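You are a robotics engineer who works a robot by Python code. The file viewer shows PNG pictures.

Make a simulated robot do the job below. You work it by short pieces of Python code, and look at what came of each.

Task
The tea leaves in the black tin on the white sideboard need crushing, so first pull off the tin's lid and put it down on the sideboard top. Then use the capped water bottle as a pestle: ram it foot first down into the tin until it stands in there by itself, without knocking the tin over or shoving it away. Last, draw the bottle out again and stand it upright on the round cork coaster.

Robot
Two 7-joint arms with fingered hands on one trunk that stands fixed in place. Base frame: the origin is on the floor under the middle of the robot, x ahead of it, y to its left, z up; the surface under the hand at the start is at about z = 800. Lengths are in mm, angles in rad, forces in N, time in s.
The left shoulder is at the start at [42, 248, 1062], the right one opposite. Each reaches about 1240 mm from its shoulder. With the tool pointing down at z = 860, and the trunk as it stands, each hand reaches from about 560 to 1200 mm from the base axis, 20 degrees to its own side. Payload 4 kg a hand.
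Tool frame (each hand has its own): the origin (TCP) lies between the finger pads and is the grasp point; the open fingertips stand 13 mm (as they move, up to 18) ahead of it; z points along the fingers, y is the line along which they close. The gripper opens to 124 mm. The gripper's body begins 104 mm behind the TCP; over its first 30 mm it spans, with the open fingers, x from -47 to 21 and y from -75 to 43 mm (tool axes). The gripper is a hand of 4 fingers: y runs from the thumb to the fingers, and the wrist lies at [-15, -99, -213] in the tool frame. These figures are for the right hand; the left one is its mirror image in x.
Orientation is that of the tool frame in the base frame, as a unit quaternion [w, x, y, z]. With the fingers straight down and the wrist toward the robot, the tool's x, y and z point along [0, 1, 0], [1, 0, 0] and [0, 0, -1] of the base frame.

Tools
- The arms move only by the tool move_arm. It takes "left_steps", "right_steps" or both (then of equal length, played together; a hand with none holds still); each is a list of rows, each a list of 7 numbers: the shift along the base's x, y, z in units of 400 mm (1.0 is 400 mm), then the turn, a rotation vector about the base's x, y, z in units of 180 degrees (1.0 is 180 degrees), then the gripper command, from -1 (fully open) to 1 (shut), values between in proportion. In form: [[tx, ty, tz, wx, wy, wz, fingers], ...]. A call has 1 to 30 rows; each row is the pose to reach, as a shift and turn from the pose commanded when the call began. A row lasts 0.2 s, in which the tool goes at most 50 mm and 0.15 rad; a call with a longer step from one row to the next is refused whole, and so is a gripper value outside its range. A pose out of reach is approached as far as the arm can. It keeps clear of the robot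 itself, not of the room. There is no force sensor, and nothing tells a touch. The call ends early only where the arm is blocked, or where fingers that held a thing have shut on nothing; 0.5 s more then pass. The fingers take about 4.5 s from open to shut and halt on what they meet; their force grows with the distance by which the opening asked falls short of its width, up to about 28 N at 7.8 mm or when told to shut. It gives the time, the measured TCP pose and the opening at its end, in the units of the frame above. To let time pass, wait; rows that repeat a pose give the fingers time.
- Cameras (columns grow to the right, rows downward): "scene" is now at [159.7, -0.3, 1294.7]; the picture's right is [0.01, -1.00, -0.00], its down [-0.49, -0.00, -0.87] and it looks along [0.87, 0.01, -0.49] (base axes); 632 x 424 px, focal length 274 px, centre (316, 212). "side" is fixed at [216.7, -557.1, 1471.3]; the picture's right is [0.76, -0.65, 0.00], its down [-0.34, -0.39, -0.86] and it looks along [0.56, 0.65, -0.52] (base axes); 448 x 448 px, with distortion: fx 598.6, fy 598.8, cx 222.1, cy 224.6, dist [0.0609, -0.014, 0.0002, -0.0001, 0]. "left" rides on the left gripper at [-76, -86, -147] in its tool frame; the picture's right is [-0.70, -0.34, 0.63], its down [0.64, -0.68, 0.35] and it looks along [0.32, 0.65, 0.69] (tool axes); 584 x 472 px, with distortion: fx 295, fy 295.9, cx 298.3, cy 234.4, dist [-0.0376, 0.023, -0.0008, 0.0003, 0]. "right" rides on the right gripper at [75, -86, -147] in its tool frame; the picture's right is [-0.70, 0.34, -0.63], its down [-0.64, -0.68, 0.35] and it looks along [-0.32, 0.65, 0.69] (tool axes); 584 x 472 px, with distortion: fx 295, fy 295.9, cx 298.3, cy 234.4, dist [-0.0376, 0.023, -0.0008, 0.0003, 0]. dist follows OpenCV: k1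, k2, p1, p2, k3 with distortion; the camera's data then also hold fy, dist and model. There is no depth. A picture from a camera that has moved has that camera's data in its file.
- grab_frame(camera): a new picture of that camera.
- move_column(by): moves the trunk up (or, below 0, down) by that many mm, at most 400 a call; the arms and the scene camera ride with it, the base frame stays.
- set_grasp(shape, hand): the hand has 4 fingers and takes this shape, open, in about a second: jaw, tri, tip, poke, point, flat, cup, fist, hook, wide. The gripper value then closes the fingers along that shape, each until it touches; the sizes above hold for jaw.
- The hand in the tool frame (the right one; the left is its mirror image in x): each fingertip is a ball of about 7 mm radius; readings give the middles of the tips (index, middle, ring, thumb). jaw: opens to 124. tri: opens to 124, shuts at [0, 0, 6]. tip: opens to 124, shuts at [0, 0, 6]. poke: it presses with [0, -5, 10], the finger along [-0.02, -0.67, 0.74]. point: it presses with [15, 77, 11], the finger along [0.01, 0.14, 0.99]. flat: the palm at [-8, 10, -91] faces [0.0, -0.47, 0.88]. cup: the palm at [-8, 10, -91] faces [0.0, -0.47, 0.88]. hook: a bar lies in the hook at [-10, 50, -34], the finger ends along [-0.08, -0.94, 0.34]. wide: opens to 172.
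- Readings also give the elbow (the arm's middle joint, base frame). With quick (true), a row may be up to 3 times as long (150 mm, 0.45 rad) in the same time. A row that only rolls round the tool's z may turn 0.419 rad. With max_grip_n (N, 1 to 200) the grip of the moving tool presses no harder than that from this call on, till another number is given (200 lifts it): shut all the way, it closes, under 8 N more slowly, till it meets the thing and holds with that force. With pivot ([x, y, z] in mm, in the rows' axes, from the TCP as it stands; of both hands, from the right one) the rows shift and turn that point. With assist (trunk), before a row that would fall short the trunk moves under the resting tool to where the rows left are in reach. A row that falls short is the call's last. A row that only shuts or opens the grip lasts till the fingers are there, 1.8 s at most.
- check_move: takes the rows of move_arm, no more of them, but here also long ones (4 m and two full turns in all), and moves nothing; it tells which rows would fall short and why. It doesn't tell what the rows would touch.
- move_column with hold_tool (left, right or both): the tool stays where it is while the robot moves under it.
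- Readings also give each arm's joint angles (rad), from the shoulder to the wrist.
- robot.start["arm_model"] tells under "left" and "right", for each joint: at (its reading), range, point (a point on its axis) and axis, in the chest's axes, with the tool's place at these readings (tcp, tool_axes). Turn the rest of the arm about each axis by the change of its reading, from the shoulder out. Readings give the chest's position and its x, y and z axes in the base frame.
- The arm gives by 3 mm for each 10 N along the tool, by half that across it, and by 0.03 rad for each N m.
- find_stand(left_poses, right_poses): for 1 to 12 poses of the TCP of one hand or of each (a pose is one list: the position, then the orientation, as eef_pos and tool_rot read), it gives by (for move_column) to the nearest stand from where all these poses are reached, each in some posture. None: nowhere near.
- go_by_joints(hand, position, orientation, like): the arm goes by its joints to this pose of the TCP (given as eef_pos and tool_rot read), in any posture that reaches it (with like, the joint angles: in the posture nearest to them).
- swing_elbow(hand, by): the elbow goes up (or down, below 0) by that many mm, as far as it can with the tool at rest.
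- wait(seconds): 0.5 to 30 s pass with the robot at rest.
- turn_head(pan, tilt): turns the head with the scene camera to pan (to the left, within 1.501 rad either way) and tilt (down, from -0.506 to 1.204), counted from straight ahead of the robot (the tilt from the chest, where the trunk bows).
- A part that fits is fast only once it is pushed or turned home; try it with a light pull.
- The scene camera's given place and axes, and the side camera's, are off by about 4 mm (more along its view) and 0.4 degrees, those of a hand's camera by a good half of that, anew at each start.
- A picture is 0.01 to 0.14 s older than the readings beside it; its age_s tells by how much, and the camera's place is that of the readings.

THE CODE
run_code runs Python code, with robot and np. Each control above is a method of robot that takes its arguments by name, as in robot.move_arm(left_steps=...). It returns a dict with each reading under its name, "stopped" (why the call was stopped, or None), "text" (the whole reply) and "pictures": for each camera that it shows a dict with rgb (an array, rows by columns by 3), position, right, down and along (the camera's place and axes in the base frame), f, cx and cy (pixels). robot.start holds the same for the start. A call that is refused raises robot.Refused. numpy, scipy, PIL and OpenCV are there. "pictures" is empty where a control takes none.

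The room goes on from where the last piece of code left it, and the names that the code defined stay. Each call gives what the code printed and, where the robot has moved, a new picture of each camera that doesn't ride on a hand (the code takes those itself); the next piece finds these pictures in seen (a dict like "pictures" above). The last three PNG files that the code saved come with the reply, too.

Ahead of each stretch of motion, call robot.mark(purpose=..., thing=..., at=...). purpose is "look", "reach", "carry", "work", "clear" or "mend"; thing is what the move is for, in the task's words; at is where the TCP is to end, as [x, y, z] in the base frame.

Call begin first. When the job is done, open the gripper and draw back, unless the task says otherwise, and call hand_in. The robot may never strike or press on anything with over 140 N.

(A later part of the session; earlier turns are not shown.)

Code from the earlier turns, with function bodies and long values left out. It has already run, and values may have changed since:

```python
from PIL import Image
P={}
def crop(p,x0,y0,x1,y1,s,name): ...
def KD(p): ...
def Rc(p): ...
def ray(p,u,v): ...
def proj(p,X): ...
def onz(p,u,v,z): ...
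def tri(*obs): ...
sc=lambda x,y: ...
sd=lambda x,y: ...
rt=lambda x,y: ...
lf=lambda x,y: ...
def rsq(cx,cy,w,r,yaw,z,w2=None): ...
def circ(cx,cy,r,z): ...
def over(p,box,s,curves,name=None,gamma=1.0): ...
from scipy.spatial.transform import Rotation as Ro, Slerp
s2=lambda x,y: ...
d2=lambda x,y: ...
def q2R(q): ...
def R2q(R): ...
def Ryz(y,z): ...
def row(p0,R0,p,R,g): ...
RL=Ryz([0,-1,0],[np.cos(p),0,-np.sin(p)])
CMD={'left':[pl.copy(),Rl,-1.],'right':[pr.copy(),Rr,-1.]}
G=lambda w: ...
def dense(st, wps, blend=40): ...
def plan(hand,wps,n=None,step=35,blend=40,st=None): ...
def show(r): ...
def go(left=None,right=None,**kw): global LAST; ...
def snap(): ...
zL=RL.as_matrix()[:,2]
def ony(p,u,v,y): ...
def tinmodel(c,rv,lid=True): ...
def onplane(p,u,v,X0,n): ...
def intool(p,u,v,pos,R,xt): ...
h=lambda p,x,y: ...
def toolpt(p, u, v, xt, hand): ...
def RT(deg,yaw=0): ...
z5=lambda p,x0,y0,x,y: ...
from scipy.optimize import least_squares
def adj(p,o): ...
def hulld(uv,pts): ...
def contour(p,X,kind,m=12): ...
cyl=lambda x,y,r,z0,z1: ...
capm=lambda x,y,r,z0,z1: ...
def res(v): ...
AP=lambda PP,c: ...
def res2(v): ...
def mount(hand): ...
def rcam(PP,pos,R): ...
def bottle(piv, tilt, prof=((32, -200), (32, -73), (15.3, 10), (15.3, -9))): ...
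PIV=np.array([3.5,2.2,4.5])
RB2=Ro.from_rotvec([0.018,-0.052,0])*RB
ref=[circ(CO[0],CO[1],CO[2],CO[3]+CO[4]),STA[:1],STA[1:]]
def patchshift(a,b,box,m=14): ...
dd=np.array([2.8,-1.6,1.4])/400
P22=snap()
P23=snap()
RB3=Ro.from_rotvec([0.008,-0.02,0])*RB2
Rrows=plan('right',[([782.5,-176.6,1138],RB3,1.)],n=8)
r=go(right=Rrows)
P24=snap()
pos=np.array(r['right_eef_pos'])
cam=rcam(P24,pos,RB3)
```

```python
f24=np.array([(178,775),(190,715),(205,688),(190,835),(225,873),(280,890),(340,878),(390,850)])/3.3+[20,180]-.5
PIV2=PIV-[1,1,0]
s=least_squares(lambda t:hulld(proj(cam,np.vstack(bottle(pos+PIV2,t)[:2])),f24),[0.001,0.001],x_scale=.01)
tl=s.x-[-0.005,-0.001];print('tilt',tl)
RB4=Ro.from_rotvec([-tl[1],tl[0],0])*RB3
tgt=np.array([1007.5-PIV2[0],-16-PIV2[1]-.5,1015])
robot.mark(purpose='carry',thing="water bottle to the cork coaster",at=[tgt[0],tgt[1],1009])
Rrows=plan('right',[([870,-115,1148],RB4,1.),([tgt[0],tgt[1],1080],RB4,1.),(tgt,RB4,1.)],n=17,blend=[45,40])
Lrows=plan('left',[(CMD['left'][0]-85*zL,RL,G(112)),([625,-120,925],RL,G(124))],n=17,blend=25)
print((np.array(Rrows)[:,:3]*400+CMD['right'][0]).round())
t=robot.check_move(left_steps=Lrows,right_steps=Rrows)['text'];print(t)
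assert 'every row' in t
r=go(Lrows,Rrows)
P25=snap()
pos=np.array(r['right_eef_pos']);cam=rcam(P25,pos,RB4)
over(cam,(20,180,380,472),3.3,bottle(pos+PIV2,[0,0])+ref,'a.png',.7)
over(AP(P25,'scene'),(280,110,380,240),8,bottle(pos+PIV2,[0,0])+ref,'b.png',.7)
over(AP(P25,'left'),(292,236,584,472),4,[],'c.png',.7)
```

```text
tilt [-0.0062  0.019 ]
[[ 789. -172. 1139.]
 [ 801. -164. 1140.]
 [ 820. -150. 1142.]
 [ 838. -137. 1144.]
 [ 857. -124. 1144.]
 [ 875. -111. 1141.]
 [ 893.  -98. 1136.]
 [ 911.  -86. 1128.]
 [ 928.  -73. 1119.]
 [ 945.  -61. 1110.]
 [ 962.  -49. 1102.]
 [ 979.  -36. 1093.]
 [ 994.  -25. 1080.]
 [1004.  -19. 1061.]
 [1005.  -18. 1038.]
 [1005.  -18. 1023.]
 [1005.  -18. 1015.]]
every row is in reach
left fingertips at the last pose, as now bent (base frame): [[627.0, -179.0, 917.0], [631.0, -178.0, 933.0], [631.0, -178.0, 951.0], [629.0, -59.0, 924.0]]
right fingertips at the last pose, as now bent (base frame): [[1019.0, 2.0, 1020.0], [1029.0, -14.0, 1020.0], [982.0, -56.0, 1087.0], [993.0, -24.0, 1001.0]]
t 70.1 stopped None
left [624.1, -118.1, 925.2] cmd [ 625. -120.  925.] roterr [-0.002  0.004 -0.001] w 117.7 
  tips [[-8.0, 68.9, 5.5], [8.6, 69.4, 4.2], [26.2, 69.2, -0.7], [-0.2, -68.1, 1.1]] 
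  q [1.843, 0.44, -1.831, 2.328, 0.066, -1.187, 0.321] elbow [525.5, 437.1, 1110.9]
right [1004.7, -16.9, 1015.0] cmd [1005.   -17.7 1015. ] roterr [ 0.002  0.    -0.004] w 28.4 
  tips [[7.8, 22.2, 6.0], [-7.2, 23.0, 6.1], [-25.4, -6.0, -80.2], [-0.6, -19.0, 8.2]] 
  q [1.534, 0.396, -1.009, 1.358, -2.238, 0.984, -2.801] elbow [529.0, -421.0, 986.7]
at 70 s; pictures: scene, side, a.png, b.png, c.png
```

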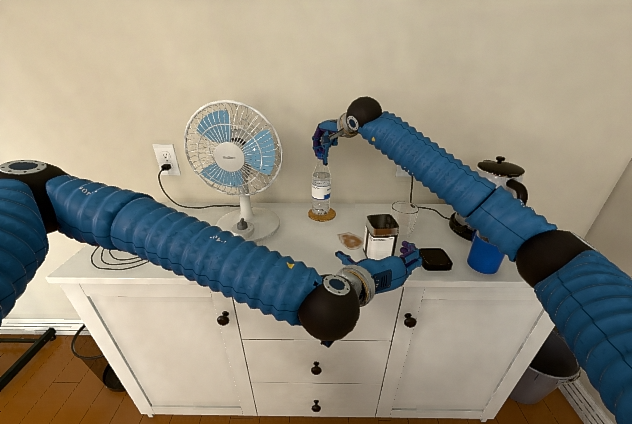

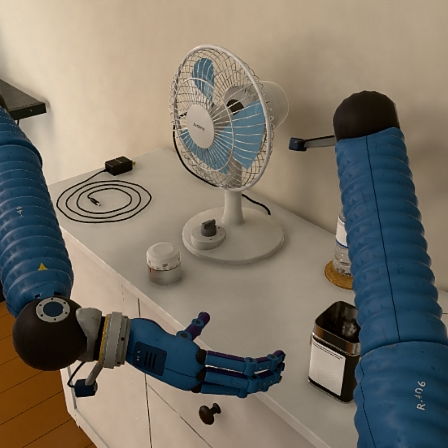

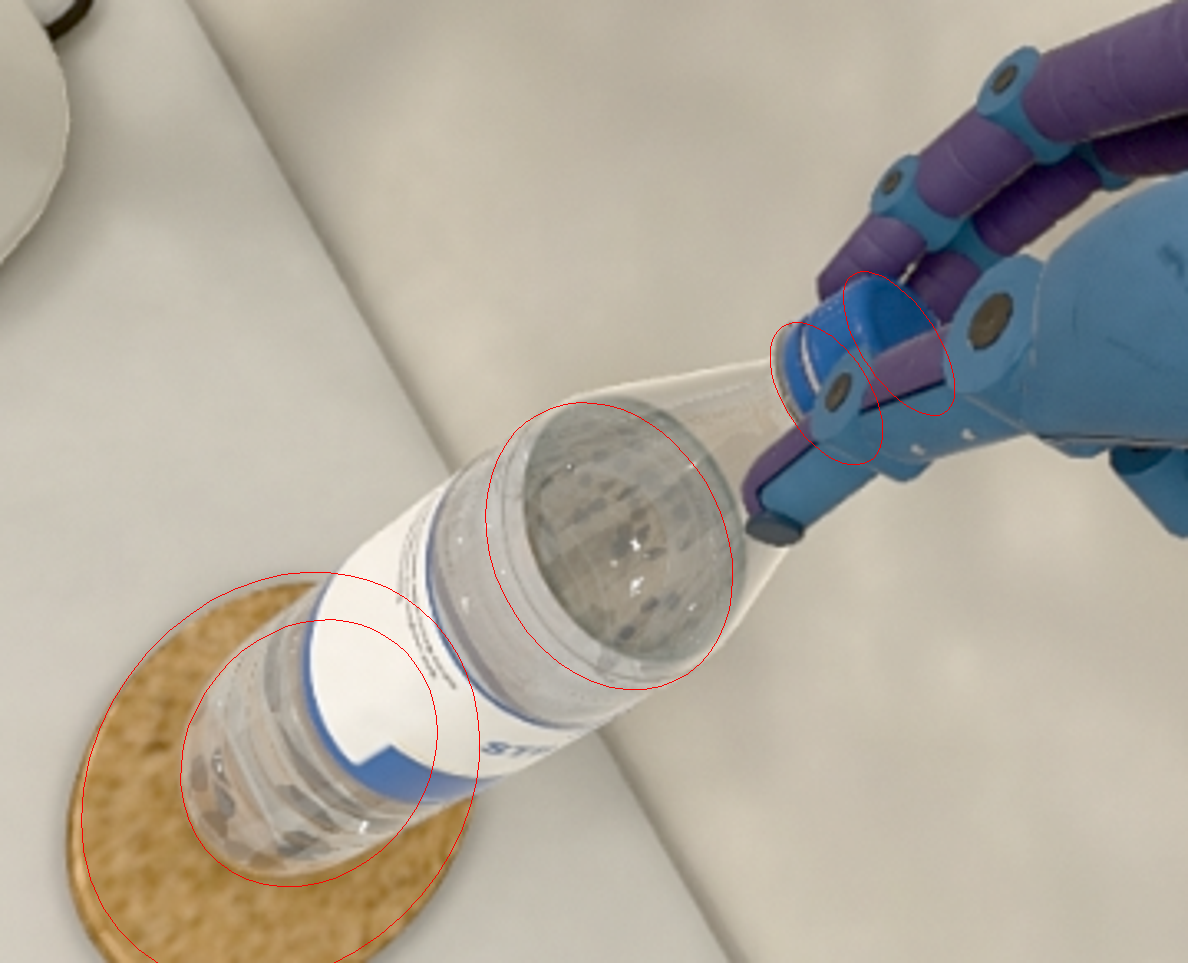

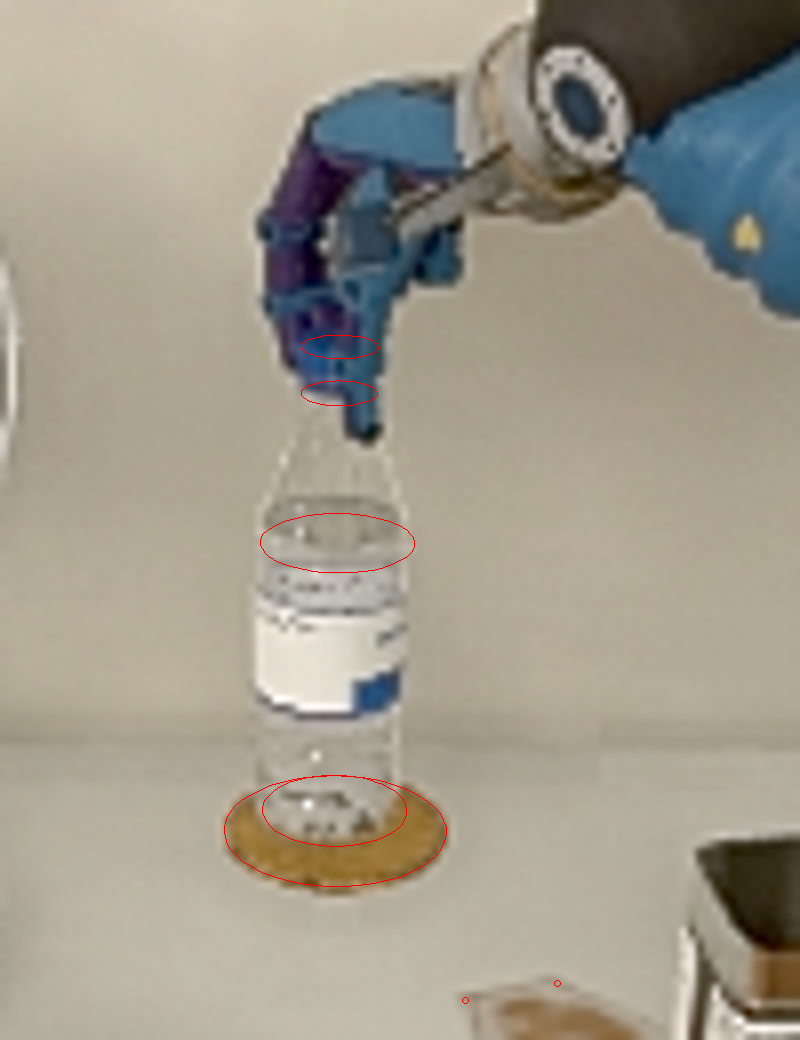

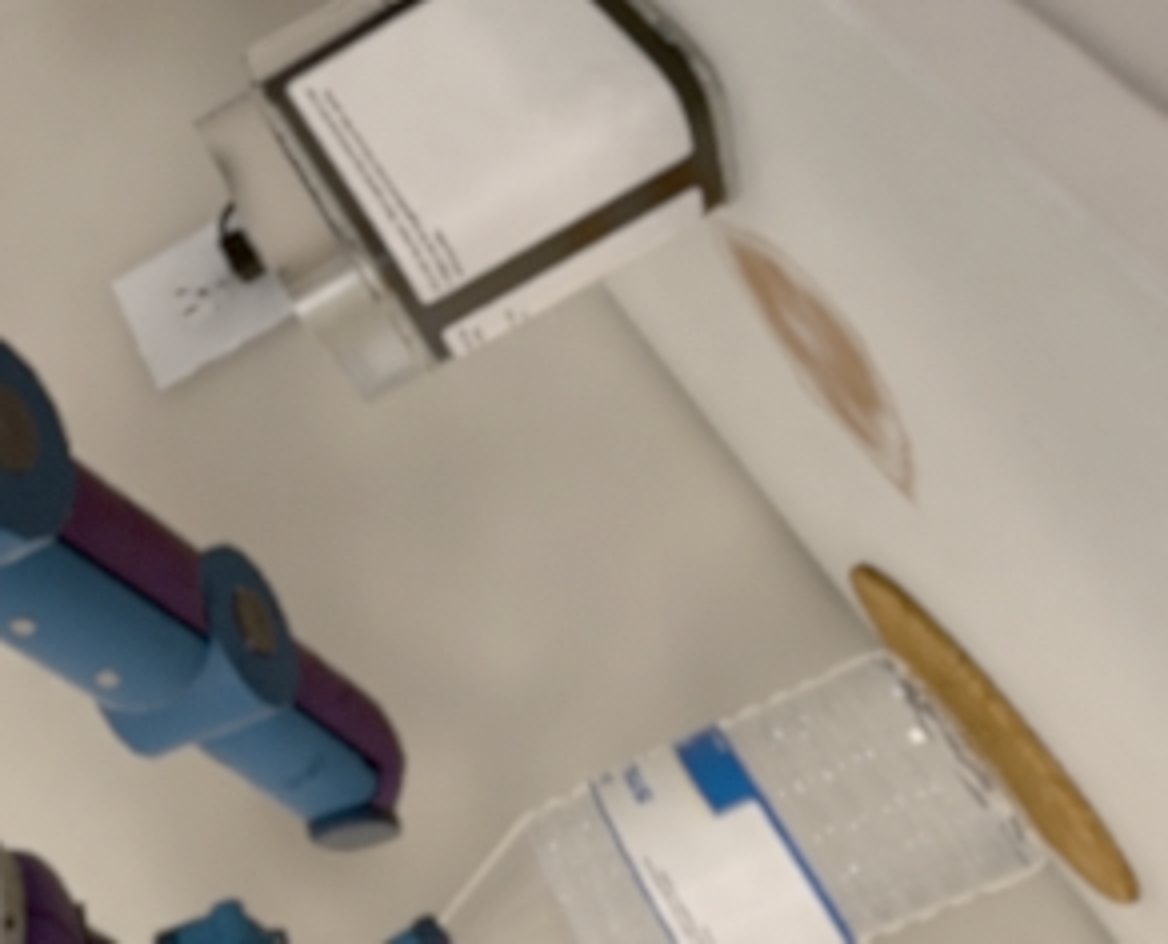

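```python
r=go(right=[[x/400,y/400,z/400,0,0,0,1.] for x,y,z in [(-2,-1.3,-3),(-3,-2,-6),(-3,-2,-8.5),(-3,-2,-10.5)]])
P26=snap()
pos=np.array(r['right_eef_pos']);cam=rcam(P26,pos,RB4)
over(cam,(20,180,380,472),3.3,[],'a.png',.7)
over(AP(P26,'left'),(292,236,584,472),4,[],'c.png',.7)
```

```text
t 71.2 stopped None
left [623.8, -118.1, 925.2] cmd [ 625. -120.  925.] roterr [-0.002 -0.001 -0.001] w 117.7 
  tips [[-8.0, 68.9, 5.5], [8.6, 69.4, 4.2], [26.2, 69.2, -0.7], [-0.2, -68.1, 1.1]] 
  q [1.841, 0.44, -1.831, 2.328, 0.066, -1.187, 0.321] elbow [525.5, 437.1, 1110.9]
right [1001.6, -18.9, 1007.5] cmd [1002.   -19.7 1004.5] roterr [ 0.001 -0.001 -0.005] w 28.4 
  tips [[7.8, 22.2, 6.0], [-7.2, 23.0, 6.1], [-25.4, -6.0, -80.2], [-0.6, -17.3, 8.4]] 
  q [1.524, 0.405, -1.012, 1.372, -2.244, 0.977, -2.794] elbow [524.4, -425.8, 983.1]
at 71 s; pictures: scene, side, a.png, c.png
```

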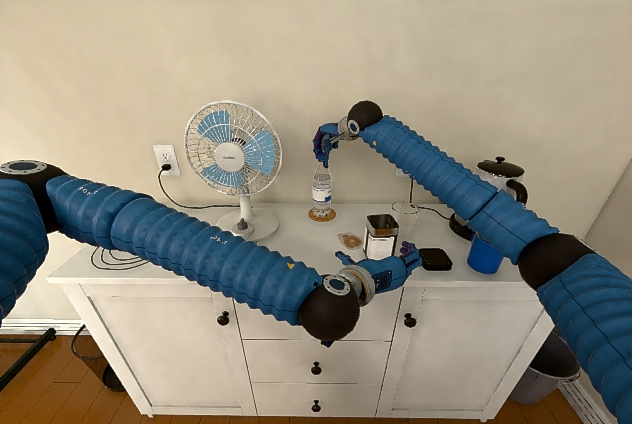

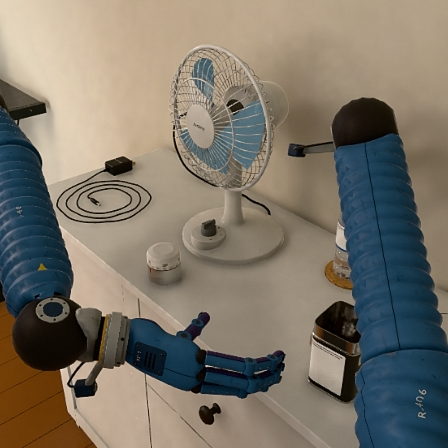

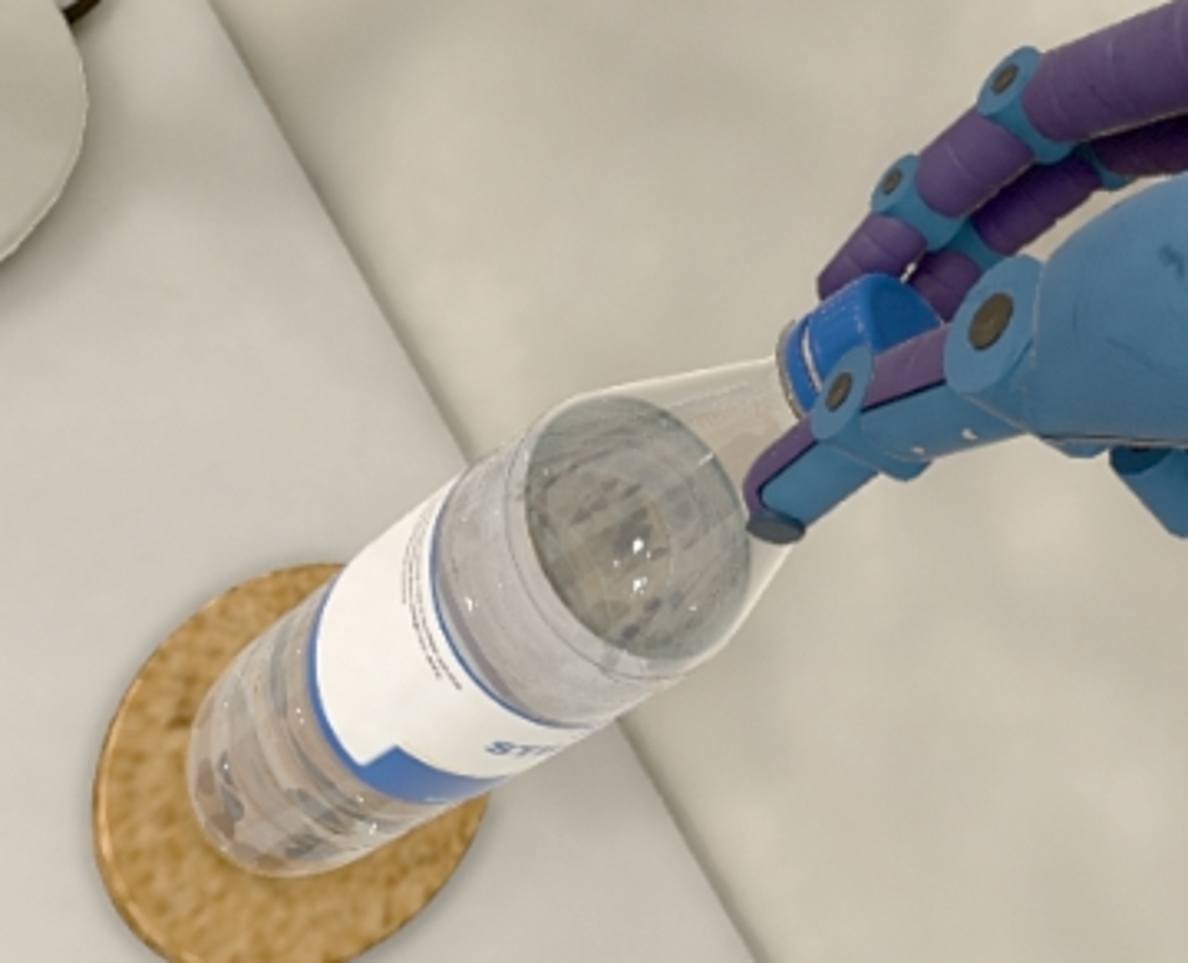

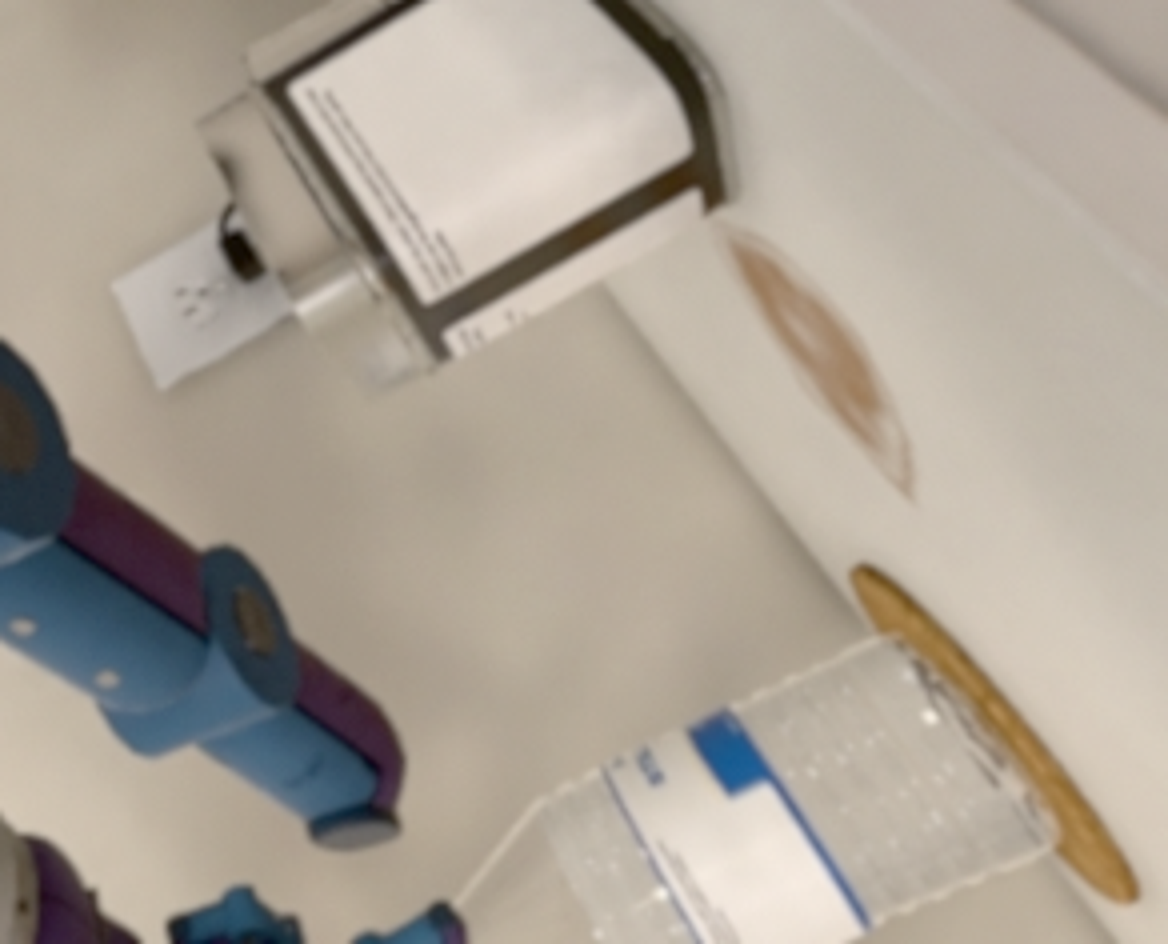

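```python
end=[800,-330,1170]
robot.mark(purpose='clear',thing="water bottle on the cork coaster",at=end)
r=go(right=[[0,0,1/400,0,0,0,G(70)]])
assert r['right_grip_width']>58
c=CMD['right'][0]
Rrows=plan('right',[(c+[-2,-1,85],RB4,G(85)),(end,RT(15,15),-1.)],n=15,blend=45)
t=robot.check_move(right_steps=Rrows)['text'];print(t)
assert 'every row' in t
r=go(right=Rrows)
P27=snap()
W=Image.new('RGB',(1400,1000))
W.paste(over(P['scene'],(180,130,530,255),4,[],None,.8),(0,0));W.paste(over(P27['scene'],(180,130,530,255),4,[],None,.8),(0,500));W.save('a.png')
over(P27['right'],(0,0,584,472),2,[],'b.png',.8)
over(AP(P27,'left'),(0,0,584,472),2,[],'c.png',.7)
```

```text
t 72.8 stopped None
left [624.1, -118.2, 925.1] cmd [ 625. -120.  925.] roterr [-0.002  0.005 -0.001] w 117.7 
  tips [[-8.0, 68.9, 5.5], [8.6, 69.4, 4.2], [26.2, 69.2, -0.7], [-0.2, -68.1, 1.1]] 
  q [1.841, 0.44, -1.831, 2.328, 0.066, -1.187, 0.321] elbow [525.5, 437.1, 1110.9]
right [1000.8, -19.1, 1005.4] cmd [1002.   -19.7 1005.5] roterr [ 0.002  0.    -0.004] w 69.4 
  tips [[9.5, 42.3, 4.4], [-7.7, 41.6, 4.5], [-24.2, -10.8, -66.7], [0.3, -42.4, 5.0]] 
  q [1.522, 0.405, -1.012, 1.372, -2.244, 0.977, -2.793] elbow [525.7, -424.1, 981.9]
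every row is in reach
right fingertips at the last pose, as now bent (base frame): [[837.0, -310.0, 1176.0], [842.0, -326.0, 1176.0], [778.0, -360.0, 1232.0], [760.0, -340.0, 1154.0]]
t 76.3 stopped None
left [625.1, -118.7, 925.3] cmd [ 625. -120.  925.] roterr [0.    0.005 0.   ] w 117.7 
  tips [[-8.0, 68.9, 5.5], [8.6, 69.4, 4.2], [26.2, 69.2, -0.7], [-0.2, -68.1, 1.1]] 
  q [1.841, 0.443, -1.831, 2.328, 0.066, -1.183, 0.321] elbow [526.0, 438.7, 1107.9]
right [799.8, -329.6, 1170.1] cmd [ 800. -330. 1170.] roterr [ 0.003 -0.004  0.004] w 116.6 
  tips [[8.9, 69.3, 4.4], [-9.3, 69.5, 5.5], [-24.2, -10.8, -66.7], [0.4, -69.3, 1.7]] 
  q [1.642, 0.92, -0.838, 1.775, -1.946, 1.431, -2.674] elbow [377.8, -645.5, 1055.1]
at 77 s; pictures: scene, side, a.png, b.png, c.png
```

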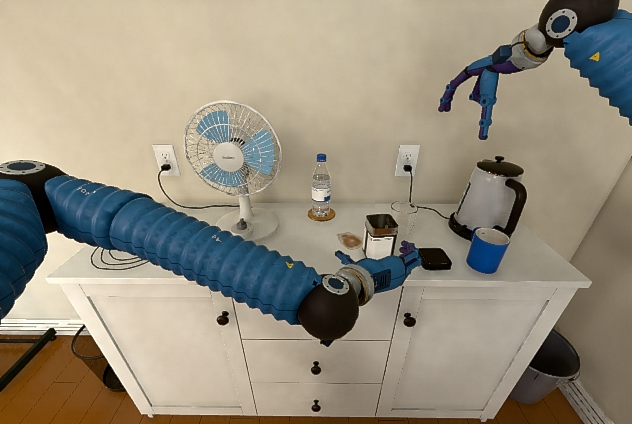

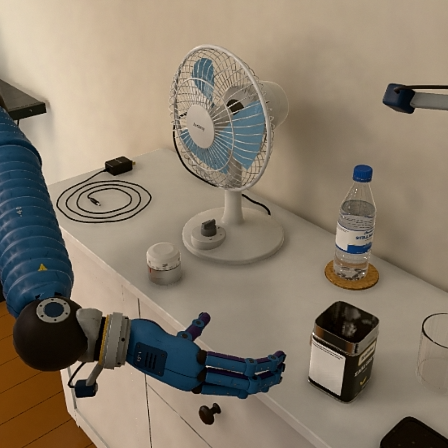

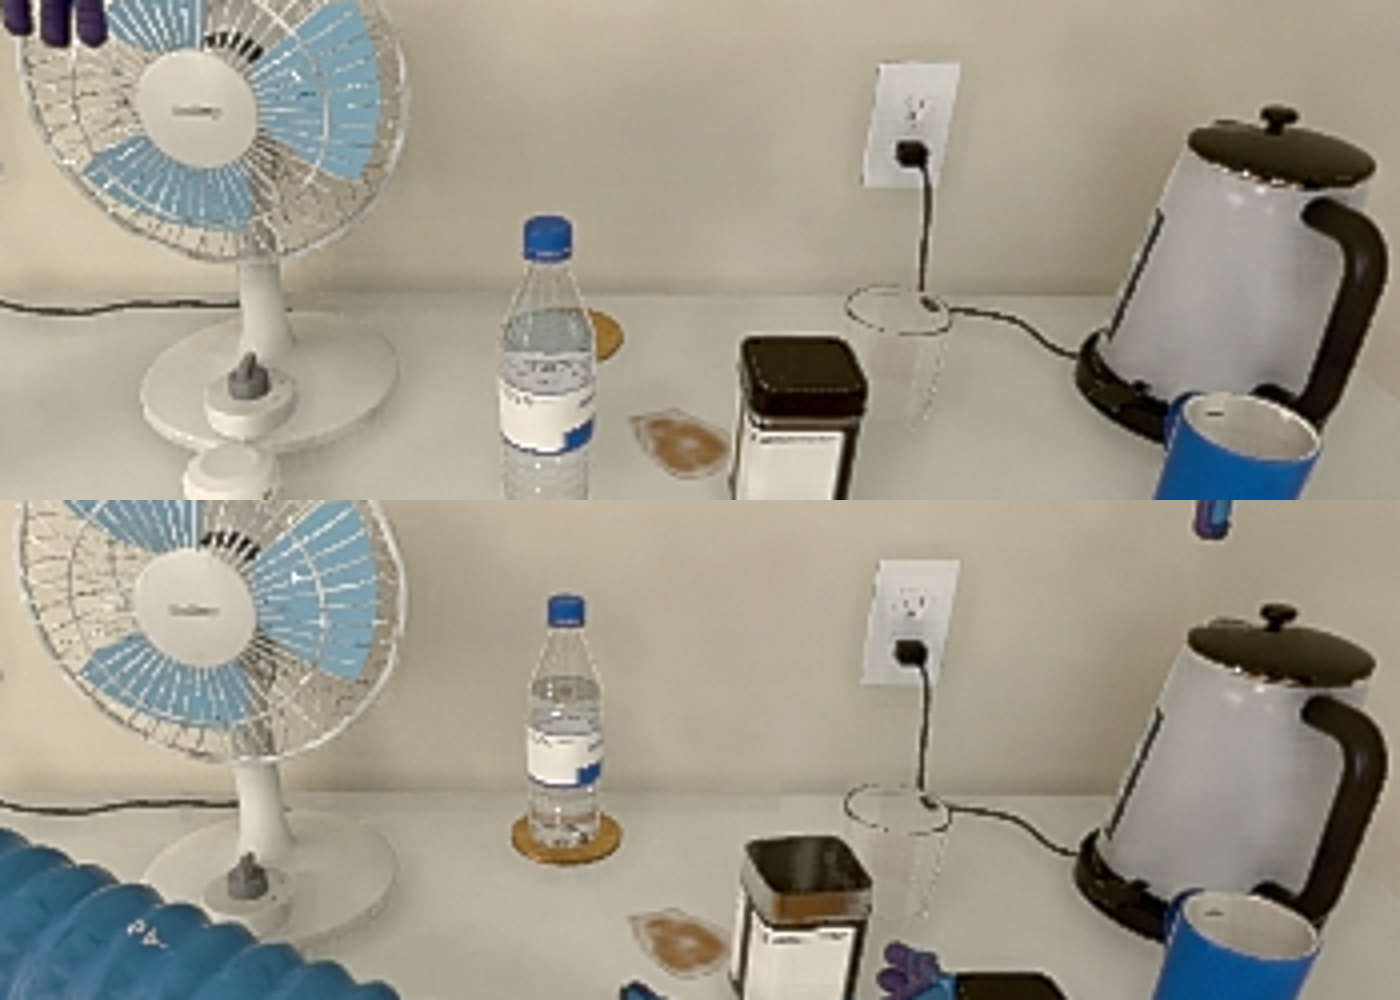

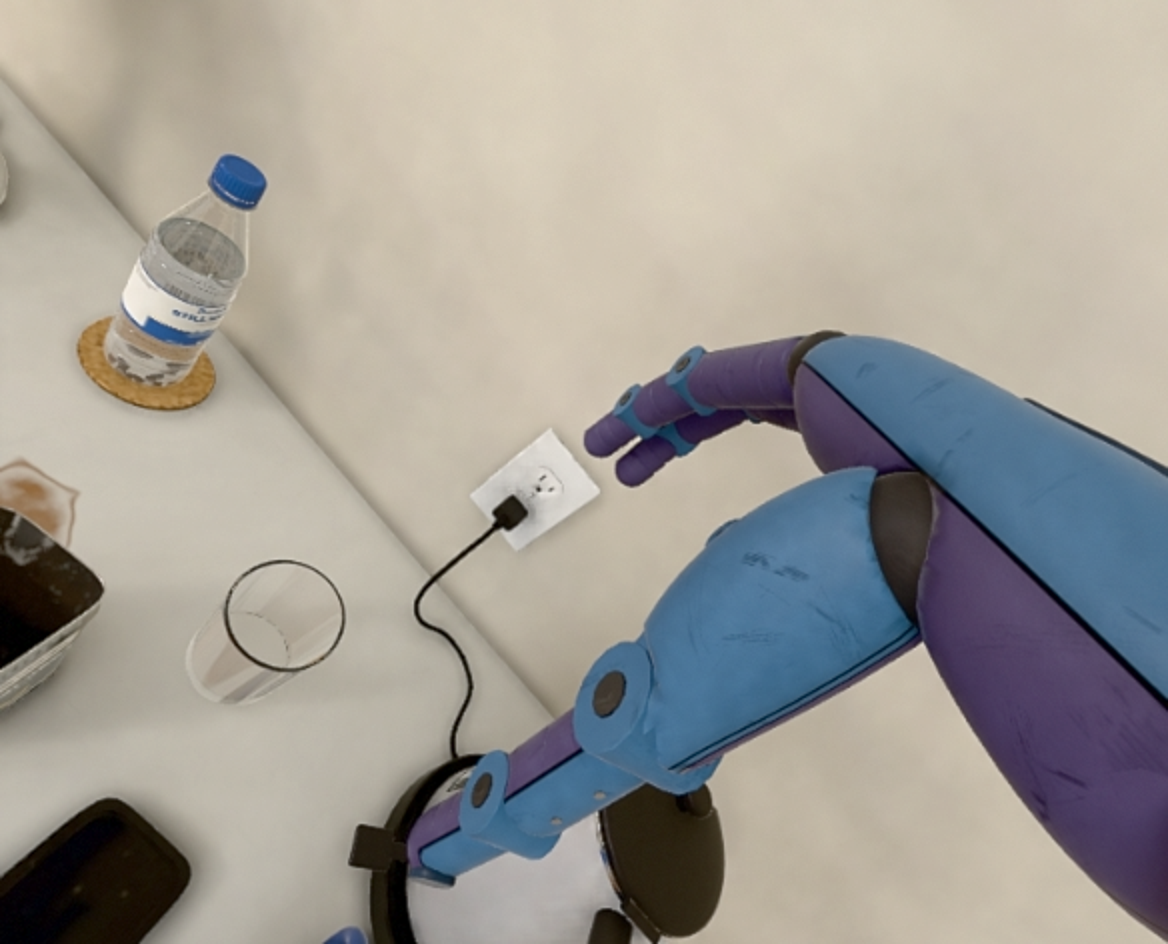

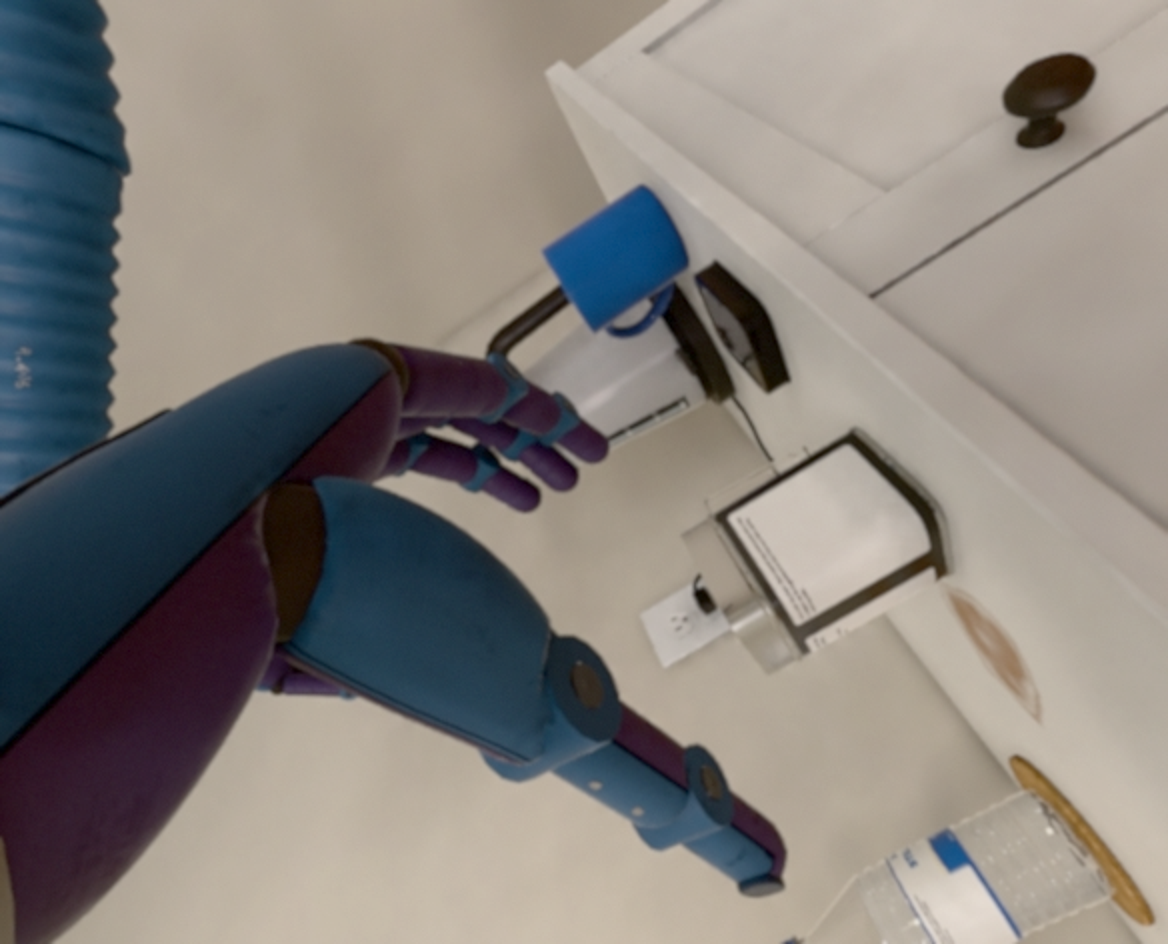

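Request:
hand_in()

```text
Handed in.
```

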